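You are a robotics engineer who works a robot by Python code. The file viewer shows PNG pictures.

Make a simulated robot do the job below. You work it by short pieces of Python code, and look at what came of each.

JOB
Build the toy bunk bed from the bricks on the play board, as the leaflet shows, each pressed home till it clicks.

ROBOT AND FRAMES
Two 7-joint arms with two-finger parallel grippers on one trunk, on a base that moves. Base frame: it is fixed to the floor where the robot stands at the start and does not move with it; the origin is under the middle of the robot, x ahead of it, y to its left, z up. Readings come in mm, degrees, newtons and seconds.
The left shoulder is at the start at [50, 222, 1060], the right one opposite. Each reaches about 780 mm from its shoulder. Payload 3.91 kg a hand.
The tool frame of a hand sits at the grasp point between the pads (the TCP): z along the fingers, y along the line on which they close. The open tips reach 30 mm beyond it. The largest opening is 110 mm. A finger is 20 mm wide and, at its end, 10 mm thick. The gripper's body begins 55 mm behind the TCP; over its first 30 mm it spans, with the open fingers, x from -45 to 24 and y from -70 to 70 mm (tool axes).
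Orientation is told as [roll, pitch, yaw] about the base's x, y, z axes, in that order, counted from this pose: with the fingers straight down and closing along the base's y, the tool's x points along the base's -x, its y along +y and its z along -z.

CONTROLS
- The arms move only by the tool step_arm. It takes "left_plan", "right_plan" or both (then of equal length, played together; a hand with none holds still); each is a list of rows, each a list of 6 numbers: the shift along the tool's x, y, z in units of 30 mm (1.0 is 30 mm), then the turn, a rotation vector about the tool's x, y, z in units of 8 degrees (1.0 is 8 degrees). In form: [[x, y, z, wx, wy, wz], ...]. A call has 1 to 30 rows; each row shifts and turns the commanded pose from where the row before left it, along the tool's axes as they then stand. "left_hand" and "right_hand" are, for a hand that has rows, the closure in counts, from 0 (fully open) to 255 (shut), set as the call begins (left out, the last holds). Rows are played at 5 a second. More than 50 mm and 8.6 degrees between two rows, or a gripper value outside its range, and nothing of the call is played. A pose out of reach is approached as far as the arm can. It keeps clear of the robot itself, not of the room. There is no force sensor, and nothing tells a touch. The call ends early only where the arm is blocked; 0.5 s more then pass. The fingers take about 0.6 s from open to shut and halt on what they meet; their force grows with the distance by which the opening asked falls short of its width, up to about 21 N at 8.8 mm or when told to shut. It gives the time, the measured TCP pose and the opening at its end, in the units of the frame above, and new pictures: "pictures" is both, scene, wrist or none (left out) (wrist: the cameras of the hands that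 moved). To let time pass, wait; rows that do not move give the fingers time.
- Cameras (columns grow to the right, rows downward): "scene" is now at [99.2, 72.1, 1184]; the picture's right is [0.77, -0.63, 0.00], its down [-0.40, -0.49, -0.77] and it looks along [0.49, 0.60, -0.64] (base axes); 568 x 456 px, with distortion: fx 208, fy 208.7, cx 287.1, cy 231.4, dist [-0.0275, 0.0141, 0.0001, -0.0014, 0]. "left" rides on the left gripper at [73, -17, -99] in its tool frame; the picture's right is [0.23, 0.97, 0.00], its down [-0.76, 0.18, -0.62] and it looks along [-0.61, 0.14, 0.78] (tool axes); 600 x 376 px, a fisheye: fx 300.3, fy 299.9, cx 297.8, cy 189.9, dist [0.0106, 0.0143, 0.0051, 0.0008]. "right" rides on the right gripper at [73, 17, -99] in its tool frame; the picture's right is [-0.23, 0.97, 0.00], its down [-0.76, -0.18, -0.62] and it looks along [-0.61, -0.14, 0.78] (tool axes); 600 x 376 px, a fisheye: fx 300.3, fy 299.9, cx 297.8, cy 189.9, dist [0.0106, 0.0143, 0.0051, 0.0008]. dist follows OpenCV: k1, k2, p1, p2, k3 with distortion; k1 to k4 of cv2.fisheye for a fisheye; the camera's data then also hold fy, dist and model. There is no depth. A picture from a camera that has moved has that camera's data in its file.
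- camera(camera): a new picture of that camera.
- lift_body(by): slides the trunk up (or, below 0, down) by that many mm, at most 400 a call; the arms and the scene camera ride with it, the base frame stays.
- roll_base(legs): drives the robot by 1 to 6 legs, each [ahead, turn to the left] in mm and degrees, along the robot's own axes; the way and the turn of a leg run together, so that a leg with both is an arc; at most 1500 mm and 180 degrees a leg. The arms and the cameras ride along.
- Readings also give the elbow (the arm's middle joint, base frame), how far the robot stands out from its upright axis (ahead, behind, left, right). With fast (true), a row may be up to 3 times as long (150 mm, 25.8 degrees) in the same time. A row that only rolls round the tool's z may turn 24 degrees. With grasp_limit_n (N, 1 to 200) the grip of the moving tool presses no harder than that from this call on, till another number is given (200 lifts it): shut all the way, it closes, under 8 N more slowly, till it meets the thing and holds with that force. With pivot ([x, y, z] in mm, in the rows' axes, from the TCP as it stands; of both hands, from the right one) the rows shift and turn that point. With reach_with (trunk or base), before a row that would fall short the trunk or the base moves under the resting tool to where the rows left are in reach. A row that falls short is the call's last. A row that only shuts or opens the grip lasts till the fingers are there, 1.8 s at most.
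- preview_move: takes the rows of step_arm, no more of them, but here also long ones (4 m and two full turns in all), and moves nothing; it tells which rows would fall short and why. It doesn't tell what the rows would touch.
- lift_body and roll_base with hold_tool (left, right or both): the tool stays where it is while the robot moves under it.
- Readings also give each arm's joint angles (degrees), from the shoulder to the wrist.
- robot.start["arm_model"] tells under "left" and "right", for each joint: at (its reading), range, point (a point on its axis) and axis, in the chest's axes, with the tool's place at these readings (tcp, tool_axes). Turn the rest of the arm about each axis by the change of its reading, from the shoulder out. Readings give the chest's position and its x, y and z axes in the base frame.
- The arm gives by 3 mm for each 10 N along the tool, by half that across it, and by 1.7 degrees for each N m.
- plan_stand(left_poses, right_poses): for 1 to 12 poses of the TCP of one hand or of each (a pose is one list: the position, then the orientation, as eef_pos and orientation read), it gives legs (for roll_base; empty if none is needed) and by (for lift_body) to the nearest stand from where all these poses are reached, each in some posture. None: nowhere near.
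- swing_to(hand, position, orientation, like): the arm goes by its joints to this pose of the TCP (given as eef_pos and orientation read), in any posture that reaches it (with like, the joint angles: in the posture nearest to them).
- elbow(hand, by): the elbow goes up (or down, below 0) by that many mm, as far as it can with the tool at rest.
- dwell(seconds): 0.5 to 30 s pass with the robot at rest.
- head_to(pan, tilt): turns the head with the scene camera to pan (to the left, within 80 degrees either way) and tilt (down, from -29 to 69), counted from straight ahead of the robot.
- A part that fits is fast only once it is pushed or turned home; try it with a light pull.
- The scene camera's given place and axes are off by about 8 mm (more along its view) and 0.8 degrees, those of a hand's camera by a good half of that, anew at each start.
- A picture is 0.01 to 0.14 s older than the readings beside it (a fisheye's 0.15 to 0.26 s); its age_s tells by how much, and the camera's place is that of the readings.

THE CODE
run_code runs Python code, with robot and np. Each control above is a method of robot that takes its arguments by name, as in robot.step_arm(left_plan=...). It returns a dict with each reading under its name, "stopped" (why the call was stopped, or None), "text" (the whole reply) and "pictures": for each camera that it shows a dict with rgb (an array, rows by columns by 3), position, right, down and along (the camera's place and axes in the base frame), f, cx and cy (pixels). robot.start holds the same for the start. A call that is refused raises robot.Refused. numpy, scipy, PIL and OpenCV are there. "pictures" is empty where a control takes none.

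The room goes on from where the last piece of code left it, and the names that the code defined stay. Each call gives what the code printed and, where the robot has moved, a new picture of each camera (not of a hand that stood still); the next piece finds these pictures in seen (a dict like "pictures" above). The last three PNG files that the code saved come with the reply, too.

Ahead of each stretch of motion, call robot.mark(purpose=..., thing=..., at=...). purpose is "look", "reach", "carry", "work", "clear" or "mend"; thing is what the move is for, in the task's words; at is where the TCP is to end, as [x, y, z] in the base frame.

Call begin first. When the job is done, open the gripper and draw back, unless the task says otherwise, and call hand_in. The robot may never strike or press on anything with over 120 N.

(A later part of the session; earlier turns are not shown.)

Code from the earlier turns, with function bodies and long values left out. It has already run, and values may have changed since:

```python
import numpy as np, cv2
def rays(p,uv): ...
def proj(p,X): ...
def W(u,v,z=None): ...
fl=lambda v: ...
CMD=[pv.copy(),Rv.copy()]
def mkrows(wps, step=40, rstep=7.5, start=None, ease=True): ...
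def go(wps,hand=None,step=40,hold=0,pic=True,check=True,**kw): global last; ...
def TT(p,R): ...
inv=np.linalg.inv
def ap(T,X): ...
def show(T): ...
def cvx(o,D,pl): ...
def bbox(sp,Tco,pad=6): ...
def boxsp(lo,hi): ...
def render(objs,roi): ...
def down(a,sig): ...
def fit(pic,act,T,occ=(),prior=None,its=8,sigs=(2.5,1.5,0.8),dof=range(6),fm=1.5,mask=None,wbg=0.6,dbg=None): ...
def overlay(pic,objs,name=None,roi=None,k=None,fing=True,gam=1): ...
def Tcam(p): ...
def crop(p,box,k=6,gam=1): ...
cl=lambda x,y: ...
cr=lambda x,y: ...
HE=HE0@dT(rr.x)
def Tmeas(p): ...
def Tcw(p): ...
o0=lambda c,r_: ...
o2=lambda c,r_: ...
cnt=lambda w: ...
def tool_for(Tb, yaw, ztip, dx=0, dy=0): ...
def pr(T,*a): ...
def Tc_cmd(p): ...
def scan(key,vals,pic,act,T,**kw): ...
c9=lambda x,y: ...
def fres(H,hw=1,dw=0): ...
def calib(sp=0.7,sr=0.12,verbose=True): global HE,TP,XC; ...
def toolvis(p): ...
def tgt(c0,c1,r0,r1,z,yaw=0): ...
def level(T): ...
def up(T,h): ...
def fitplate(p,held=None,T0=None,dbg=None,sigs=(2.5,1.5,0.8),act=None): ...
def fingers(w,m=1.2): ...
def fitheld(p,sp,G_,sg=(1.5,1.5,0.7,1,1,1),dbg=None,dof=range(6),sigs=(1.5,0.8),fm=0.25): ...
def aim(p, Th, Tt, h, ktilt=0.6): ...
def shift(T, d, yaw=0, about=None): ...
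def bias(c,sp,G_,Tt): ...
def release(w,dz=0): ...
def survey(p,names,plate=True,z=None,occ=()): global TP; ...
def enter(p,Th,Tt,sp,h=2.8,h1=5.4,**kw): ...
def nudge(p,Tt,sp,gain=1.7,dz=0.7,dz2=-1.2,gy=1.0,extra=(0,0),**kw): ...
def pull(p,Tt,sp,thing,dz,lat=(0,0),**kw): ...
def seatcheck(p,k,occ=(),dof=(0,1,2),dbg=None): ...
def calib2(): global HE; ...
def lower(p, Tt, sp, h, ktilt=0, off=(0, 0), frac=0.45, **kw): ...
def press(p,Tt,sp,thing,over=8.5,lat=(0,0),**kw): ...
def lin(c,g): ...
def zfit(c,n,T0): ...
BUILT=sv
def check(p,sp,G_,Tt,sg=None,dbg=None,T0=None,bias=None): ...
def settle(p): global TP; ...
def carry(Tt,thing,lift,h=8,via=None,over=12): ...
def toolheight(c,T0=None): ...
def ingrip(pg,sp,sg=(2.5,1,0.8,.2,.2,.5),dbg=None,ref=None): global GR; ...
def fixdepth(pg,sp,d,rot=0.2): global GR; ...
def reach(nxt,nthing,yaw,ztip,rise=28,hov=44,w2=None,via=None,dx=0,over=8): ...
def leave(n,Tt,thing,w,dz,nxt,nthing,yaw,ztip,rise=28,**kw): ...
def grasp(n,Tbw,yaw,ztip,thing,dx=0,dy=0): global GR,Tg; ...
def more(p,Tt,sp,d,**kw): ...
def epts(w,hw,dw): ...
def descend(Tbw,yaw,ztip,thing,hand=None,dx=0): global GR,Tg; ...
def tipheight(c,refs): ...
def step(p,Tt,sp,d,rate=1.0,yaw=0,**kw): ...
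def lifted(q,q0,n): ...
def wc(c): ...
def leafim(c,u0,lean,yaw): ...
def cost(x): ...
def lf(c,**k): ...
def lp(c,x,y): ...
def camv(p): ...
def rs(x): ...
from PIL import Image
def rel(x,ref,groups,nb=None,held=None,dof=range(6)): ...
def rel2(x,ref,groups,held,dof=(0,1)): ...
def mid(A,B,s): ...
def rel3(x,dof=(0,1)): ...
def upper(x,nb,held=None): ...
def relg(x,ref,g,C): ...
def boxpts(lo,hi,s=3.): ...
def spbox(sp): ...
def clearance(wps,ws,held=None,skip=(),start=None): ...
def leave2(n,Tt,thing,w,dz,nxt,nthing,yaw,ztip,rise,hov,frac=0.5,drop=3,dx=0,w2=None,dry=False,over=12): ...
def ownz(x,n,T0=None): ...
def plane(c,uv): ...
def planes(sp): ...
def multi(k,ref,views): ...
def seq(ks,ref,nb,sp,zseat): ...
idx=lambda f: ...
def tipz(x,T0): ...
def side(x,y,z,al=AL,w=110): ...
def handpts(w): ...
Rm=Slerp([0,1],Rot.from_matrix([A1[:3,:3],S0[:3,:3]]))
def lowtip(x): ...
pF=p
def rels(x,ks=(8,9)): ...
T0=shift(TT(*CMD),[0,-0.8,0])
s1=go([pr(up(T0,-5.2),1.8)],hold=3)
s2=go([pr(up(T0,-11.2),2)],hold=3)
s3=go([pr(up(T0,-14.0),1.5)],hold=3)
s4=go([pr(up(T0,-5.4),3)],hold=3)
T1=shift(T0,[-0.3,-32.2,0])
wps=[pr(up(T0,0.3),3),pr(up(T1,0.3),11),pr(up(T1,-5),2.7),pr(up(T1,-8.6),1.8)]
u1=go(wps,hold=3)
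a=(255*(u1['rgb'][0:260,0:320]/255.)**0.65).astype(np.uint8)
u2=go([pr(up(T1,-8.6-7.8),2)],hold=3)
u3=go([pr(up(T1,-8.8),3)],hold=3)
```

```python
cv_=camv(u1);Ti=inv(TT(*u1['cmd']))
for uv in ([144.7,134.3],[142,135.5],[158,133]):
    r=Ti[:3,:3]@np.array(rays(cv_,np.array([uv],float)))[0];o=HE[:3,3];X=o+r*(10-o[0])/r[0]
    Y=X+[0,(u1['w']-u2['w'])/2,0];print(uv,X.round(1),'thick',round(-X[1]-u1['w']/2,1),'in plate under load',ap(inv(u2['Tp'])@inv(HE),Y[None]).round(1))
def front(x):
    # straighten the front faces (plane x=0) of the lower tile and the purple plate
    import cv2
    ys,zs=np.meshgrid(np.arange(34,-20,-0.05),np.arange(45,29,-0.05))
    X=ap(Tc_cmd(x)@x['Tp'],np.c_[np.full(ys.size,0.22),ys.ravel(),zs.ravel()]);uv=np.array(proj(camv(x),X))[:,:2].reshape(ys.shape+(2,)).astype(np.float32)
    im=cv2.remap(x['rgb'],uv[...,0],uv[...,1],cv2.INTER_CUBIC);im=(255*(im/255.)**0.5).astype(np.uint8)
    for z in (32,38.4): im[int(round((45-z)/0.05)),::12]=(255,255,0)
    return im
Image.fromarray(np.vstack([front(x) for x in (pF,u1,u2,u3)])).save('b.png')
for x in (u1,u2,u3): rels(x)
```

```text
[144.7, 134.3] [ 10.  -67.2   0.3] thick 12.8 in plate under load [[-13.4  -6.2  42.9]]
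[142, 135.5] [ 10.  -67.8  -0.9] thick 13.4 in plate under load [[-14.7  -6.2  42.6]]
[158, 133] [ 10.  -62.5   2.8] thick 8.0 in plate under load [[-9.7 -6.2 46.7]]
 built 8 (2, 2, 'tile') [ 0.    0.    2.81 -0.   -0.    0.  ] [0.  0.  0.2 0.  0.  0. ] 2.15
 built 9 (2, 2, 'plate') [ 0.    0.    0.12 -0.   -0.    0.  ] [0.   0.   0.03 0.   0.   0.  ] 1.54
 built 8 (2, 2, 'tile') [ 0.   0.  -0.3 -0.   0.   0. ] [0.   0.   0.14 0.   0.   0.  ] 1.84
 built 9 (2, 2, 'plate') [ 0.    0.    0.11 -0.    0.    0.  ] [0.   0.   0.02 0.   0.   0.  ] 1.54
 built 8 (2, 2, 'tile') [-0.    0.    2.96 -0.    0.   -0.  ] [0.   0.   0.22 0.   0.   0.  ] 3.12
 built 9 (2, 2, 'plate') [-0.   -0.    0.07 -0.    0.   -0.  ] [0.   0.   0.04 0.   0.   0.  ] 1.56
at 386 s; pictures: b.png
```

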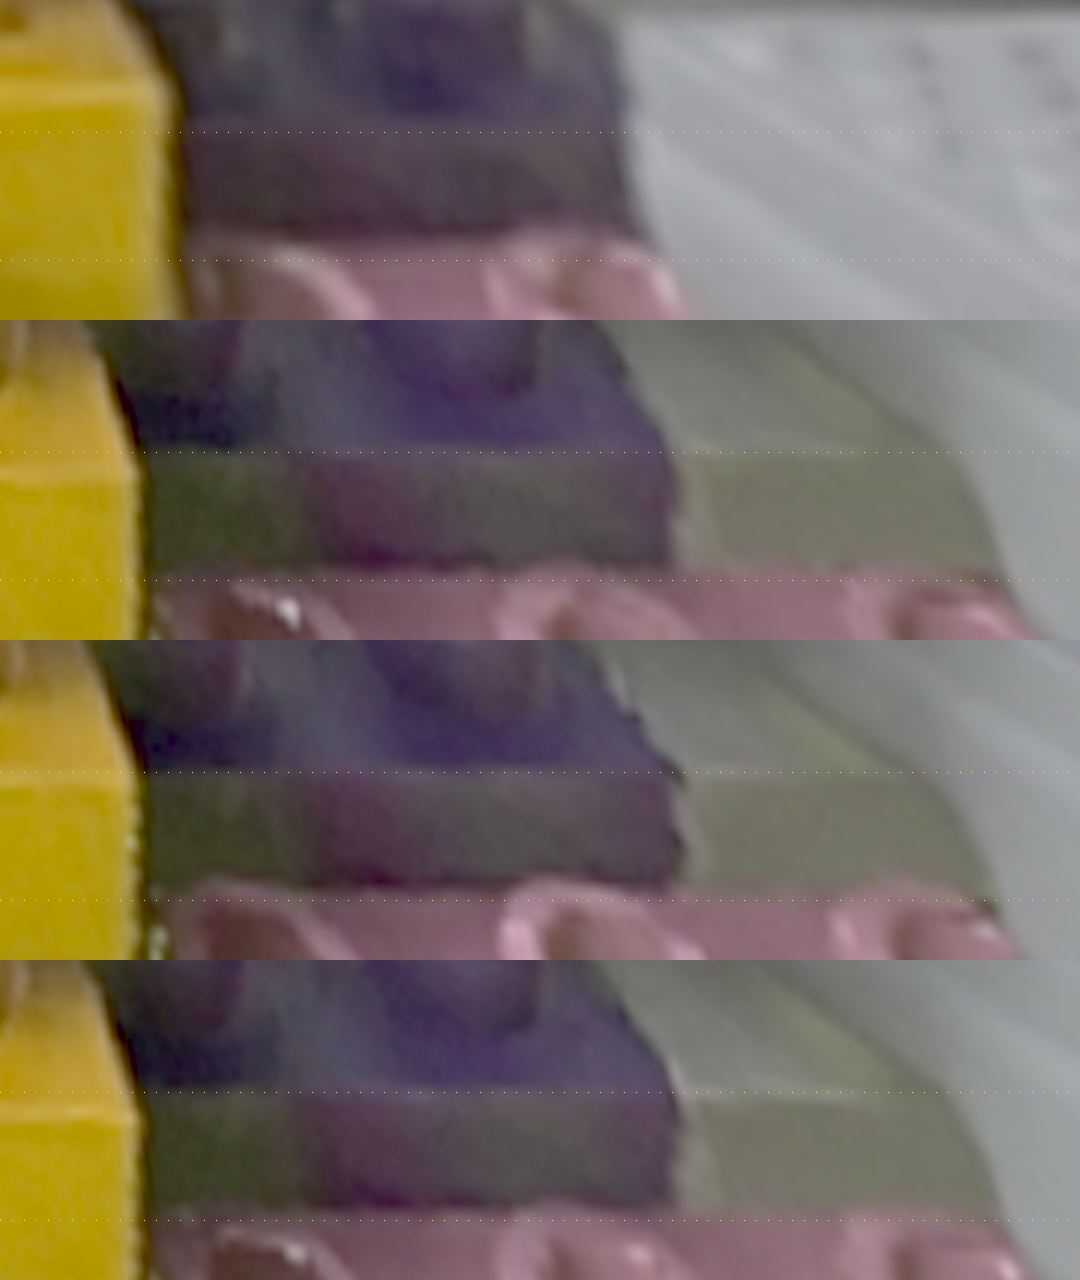

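```python
TP=level(Tc_cmd(u3)@u3['Tp']);TP[2,3]-=0.0
Tn=TT(*CMD);X0=side(-48,-16,64)
Te=TT(W(565,265,1010),Rm(0.35).as_matrix())
wps=[pr(up(Tn,4),4),pr(side(-22,-16,51),10),pr(X0,14),pr(TT(W(585,258,975),Rm(0.65).as_matrix()),24),pr(Te,16)]
clearance(wps,[110])
print(robot.preview_move(left_plan=mkrows(wps))['text'])
```

```text
leg to [676. 256. 898.] clear (np.float64(-1.5), 'built8', np.float64(0.0))
  leg to [639. 254. 907.] clear (np.float64(2.5), 'built8', np.float64(0.0))
  leg to [613. 253. 920.] clear (np.float64(7.5), 'built11', np.float64(0.0))
  leg to [585. 258. 975.] clear (np.float64(26.0), 'built5', np.float64(0.0))
  leg to [ 565.  265. 1010.] clear (np.float64(85.5), 'built18', np.float64(0.0))
left hand would fall short: row 10, 11, 12, 13, 14, 15 (row 10: joint 4 at its end (1 is at the shoulder); short by 5.0 mm and 2.0 degrees; the last pose is in reach with the trunk moved by -150.0 mm; with reach_with the robot looks for a place from which the rows are in reach)
at 386 s; pictures: scene
```

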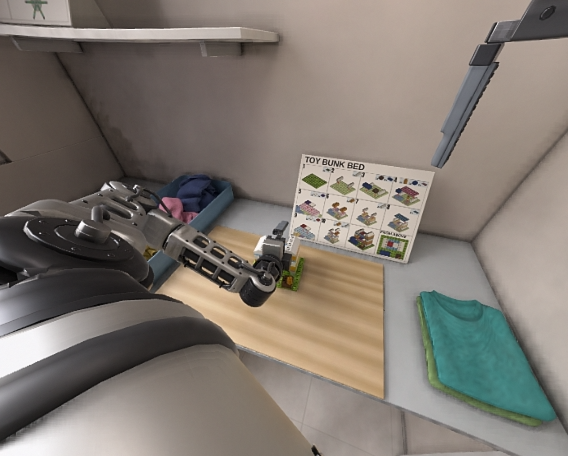

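```python
w1=[pr(up(Tn,4),4),pr(side(-22,-16,51),10),pr(X0,13)]
w2=[pr(TT(W(618,258,965),Rm(0.5).as_matrix()),20),pr(TT(W(600,262,1020),Rm(0.0).as_matrix()),20)]
clearance(w2,[110],start=pr(X0))
t=robot.preview_move(left_plan=mkrows(w1+w2))['text'];print(t)
if 'every row is in reach' in t:
    robot.mark(purpose='clear',thing='bunk bed',at=fl(w2[-1][0]))
    p=go(w1,hold=3);fitplate(p);lowtip(p)
    for k in range(1,len(BUILT)):
        try: seatcheck(p,k,dof=(2,))
        except Exception as e: print(' built',k,'hidden')
    a=(255*(p['rgb'][0:260,40:340]/255.)**0.7).astype(np.uint8)
    Image.fromarray(np.rot90(a,1)).resize((1040,1200),Image.BICUBIC).save('b.png')
```

```text
leg to [618. 258. 965.] clear (np.float64(26.0), 'built5', np.float64(0.0))
  leg to [ 600.  262. 1020.] clear (np.float64(63.4), 'built18', np.float64(0.0))
every row is in reach
t 388.1 stop None cmd [612.56 252.85 920.49] err [2.7  0.8  1.31] rot [-0.19 -0.11  0.05] w 109.8 q [37.0, 69.7, -96.4, 134.3, -34.0, -97.8, 26.9] chest 1202.0
 plate fit sd [0.03 0.03 0.02 0.02 0.02 0.02] rms 4.54 | tool vis-cmd [-0.55  0.68 -1.56] [-0.17  0.02  0.14]
lower tip [-48.51 -15.48  62.53] pitch 17.03 w 109.8
 built 1 hidden
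 built 2 hidden
 built 3 (2, 2, 'brick') [ 0.   -0.   -0.07  0.    0.   -0.  ] [0.   0.   0.09 0.   0.   0.  ] 1.57
 built 4 (4, 2, 'brick') [ 0.    0.   -0.14 -0.   -0.   -0.  ] [0.   0.   0.03 0.   0.   0.  ] 3.31
 built 5 hidden
 built 6 (2, 2, 'brick') [ 0.  -0.  -0.2  0.   0.  -0. ] [0.   0.   0.03 0.   0.   0.  ] 3.25
 built 7 (8, 4, 'plate') [-0.    0.    0.24 -0.   -0.   -0.  ] [0.   0.   0.06 0.   0.   0.  ] 6.33
 built 8 (2, 2, 'tile') [-0.    0.    2.86  0.    0.   -0.  ] [0.   0.   0.08 0.   0.   0.  ] 3.72
 built 9 (2, 2, 'plate') [ 0.    0.    0.62  0.    0.   -0.  ] [0.   0.   0.04 0.   0.   0.  ] 1.9
 built 10 (4, 2, 'brick') [-0.  -0.   0.6  0.   0.  -0. ] [0.   0.   0.13 0.   0.   0.  ] 4.06
 built 11 (4, 2, 'brick') [ 0.   -0.    0.04  0.    0.   -0.  ] [0.   0.   0.11 0.   0.   0.  ] 1.93
 built 12 hidden
 built 13 (4, 1, 'brick') [ 0.    0.    0.27  0.    0.   -0.  ] [0.   0.   0.24 0.   0.   0.  ] 4.22
 built 14 (8, 4, 'plate') [ 0.    0.    0.18 -0.   -0.   -0.  ] [0.   0.   0.03 0.   0.   0.  ] 5.72
 built 15 (2, 2, 'tile') [ 0.    0.   -0.08  0.    0.   -0.  ] [0.   0.   0.03 0.   0.   0.  ] 4.15
 built 16 (2, 2, 'plate') [-0.    0.   -0.04  0.    0.   -0.  ] [0.   0.   0.05 0.   0.   0.  ] 7.24
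 built 17 (4, 2, 'brick') [-0.    0.    0.17  0.    0.   -0.  ] [0.   0.   0.04 0.   0.   0.  ] 2.48
 built 18 (2, 4, 'slope') [ 0.    0.    0.43 -0.   -0.   -0.  ] [0.   0.   0.03 0.   0.   0.  ] 3.55
 built 19 (2, 4, 'slope') [ 0.   -0.   -0.01  0.   -0.   -0.  ] [0.   0.   0.02 0.   0.   0.  ] 4.43
at 388 s; pictures: scene, left, b.png
```

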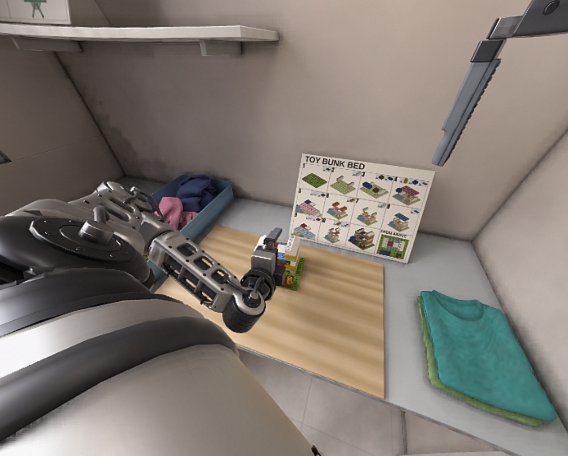

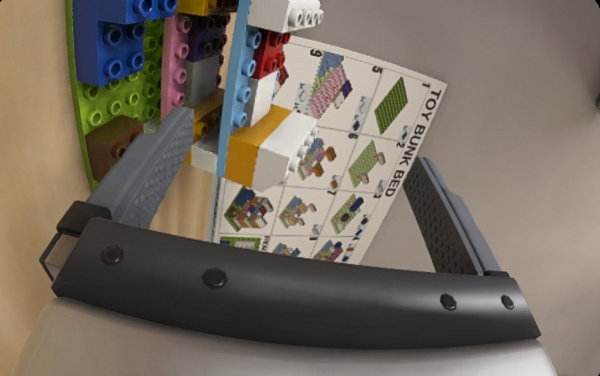

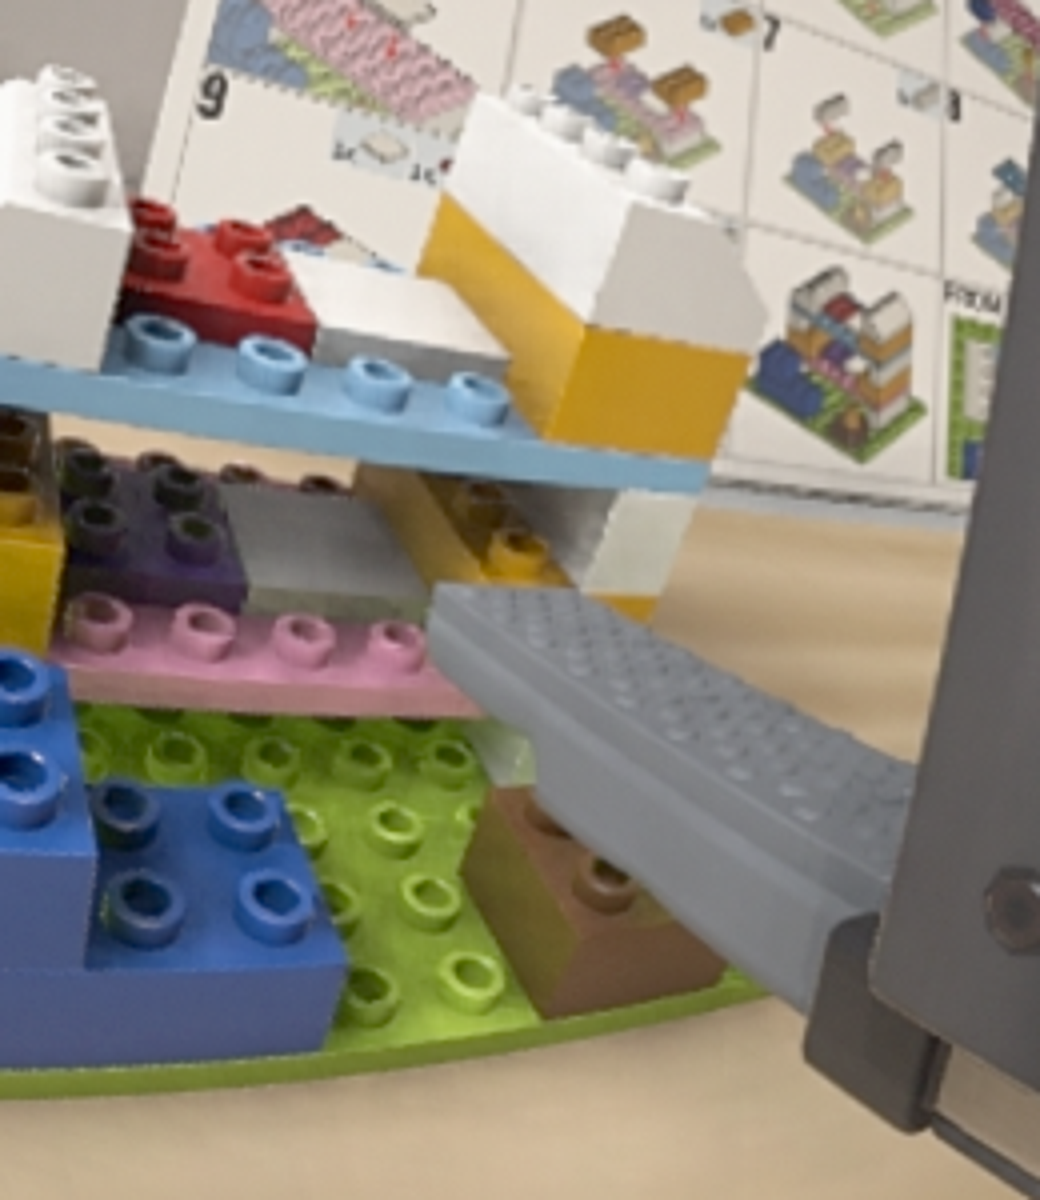

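```python
pG=p
Image.fromarray(np.vstack([front(x) for x in (pG,)])).save('b.png')
p=go(w2,hold=3)
fitplate(p);print(show(Tc_cmd(p)@p['Tp']))
overlay(p,[(sp,p['Tp']@L_) for sp,L_ in BUILT],'a.png',(250,20,600,280),3)
```

```text
t 390.8 stop None cmd [ 600.  262. 1020.] err [1.62 1.32 0.6 ] rot [-0.1  -0.1  -0.23] w 109.8 q [67.8, 82.0, -64.3, 126.0, 89.7, -94.6, -18.6] chest 1202.0
 plate fit sd [0.06 0.05 0.1  0.04 0.04 0.03] rms 6.9 | tool vis-cmd [-0.69 -0.38 -1.22] [0.1  0.17 0.1 ]
[670.8  271.53 786.98  -0.11  -0.17   2.75]
at 391 s; pictures: scene, left, b.png, a.png
```

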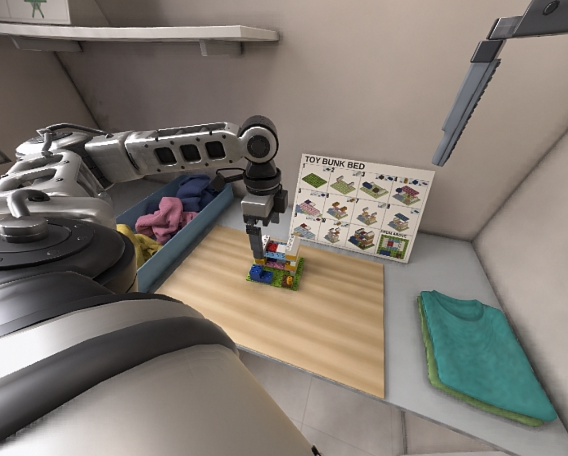

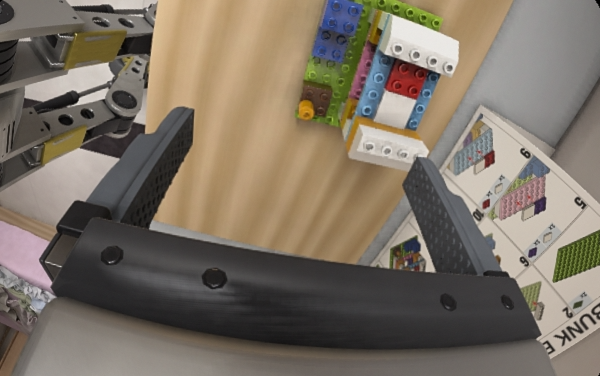

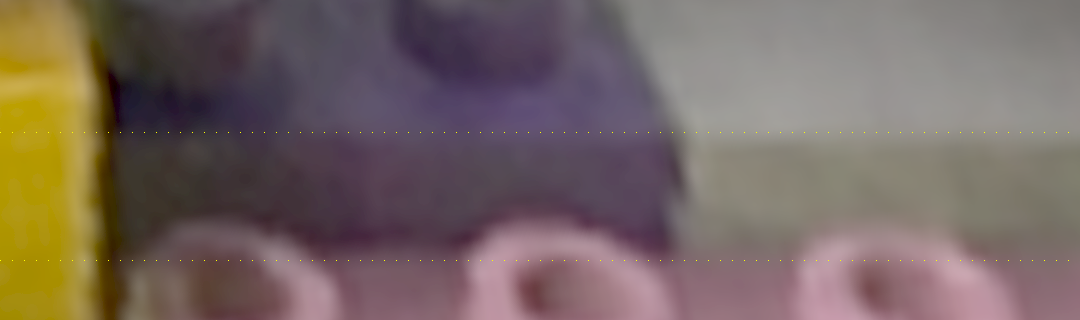

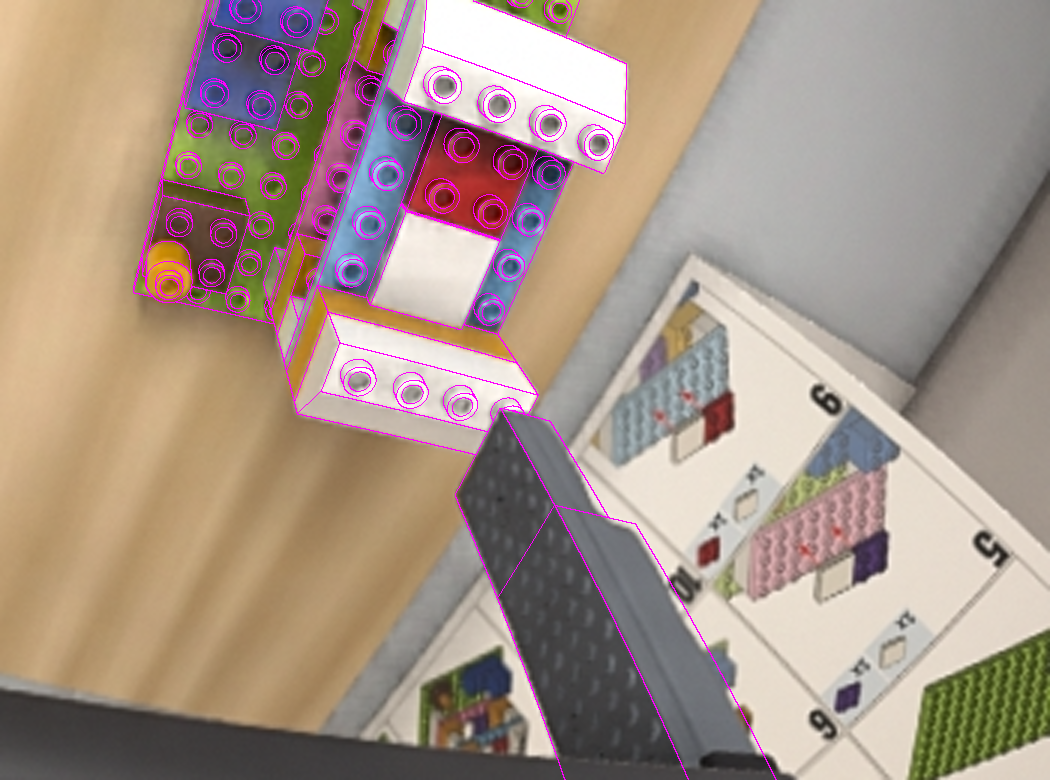

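Request:
hand_in()

```text
Handed in.
```

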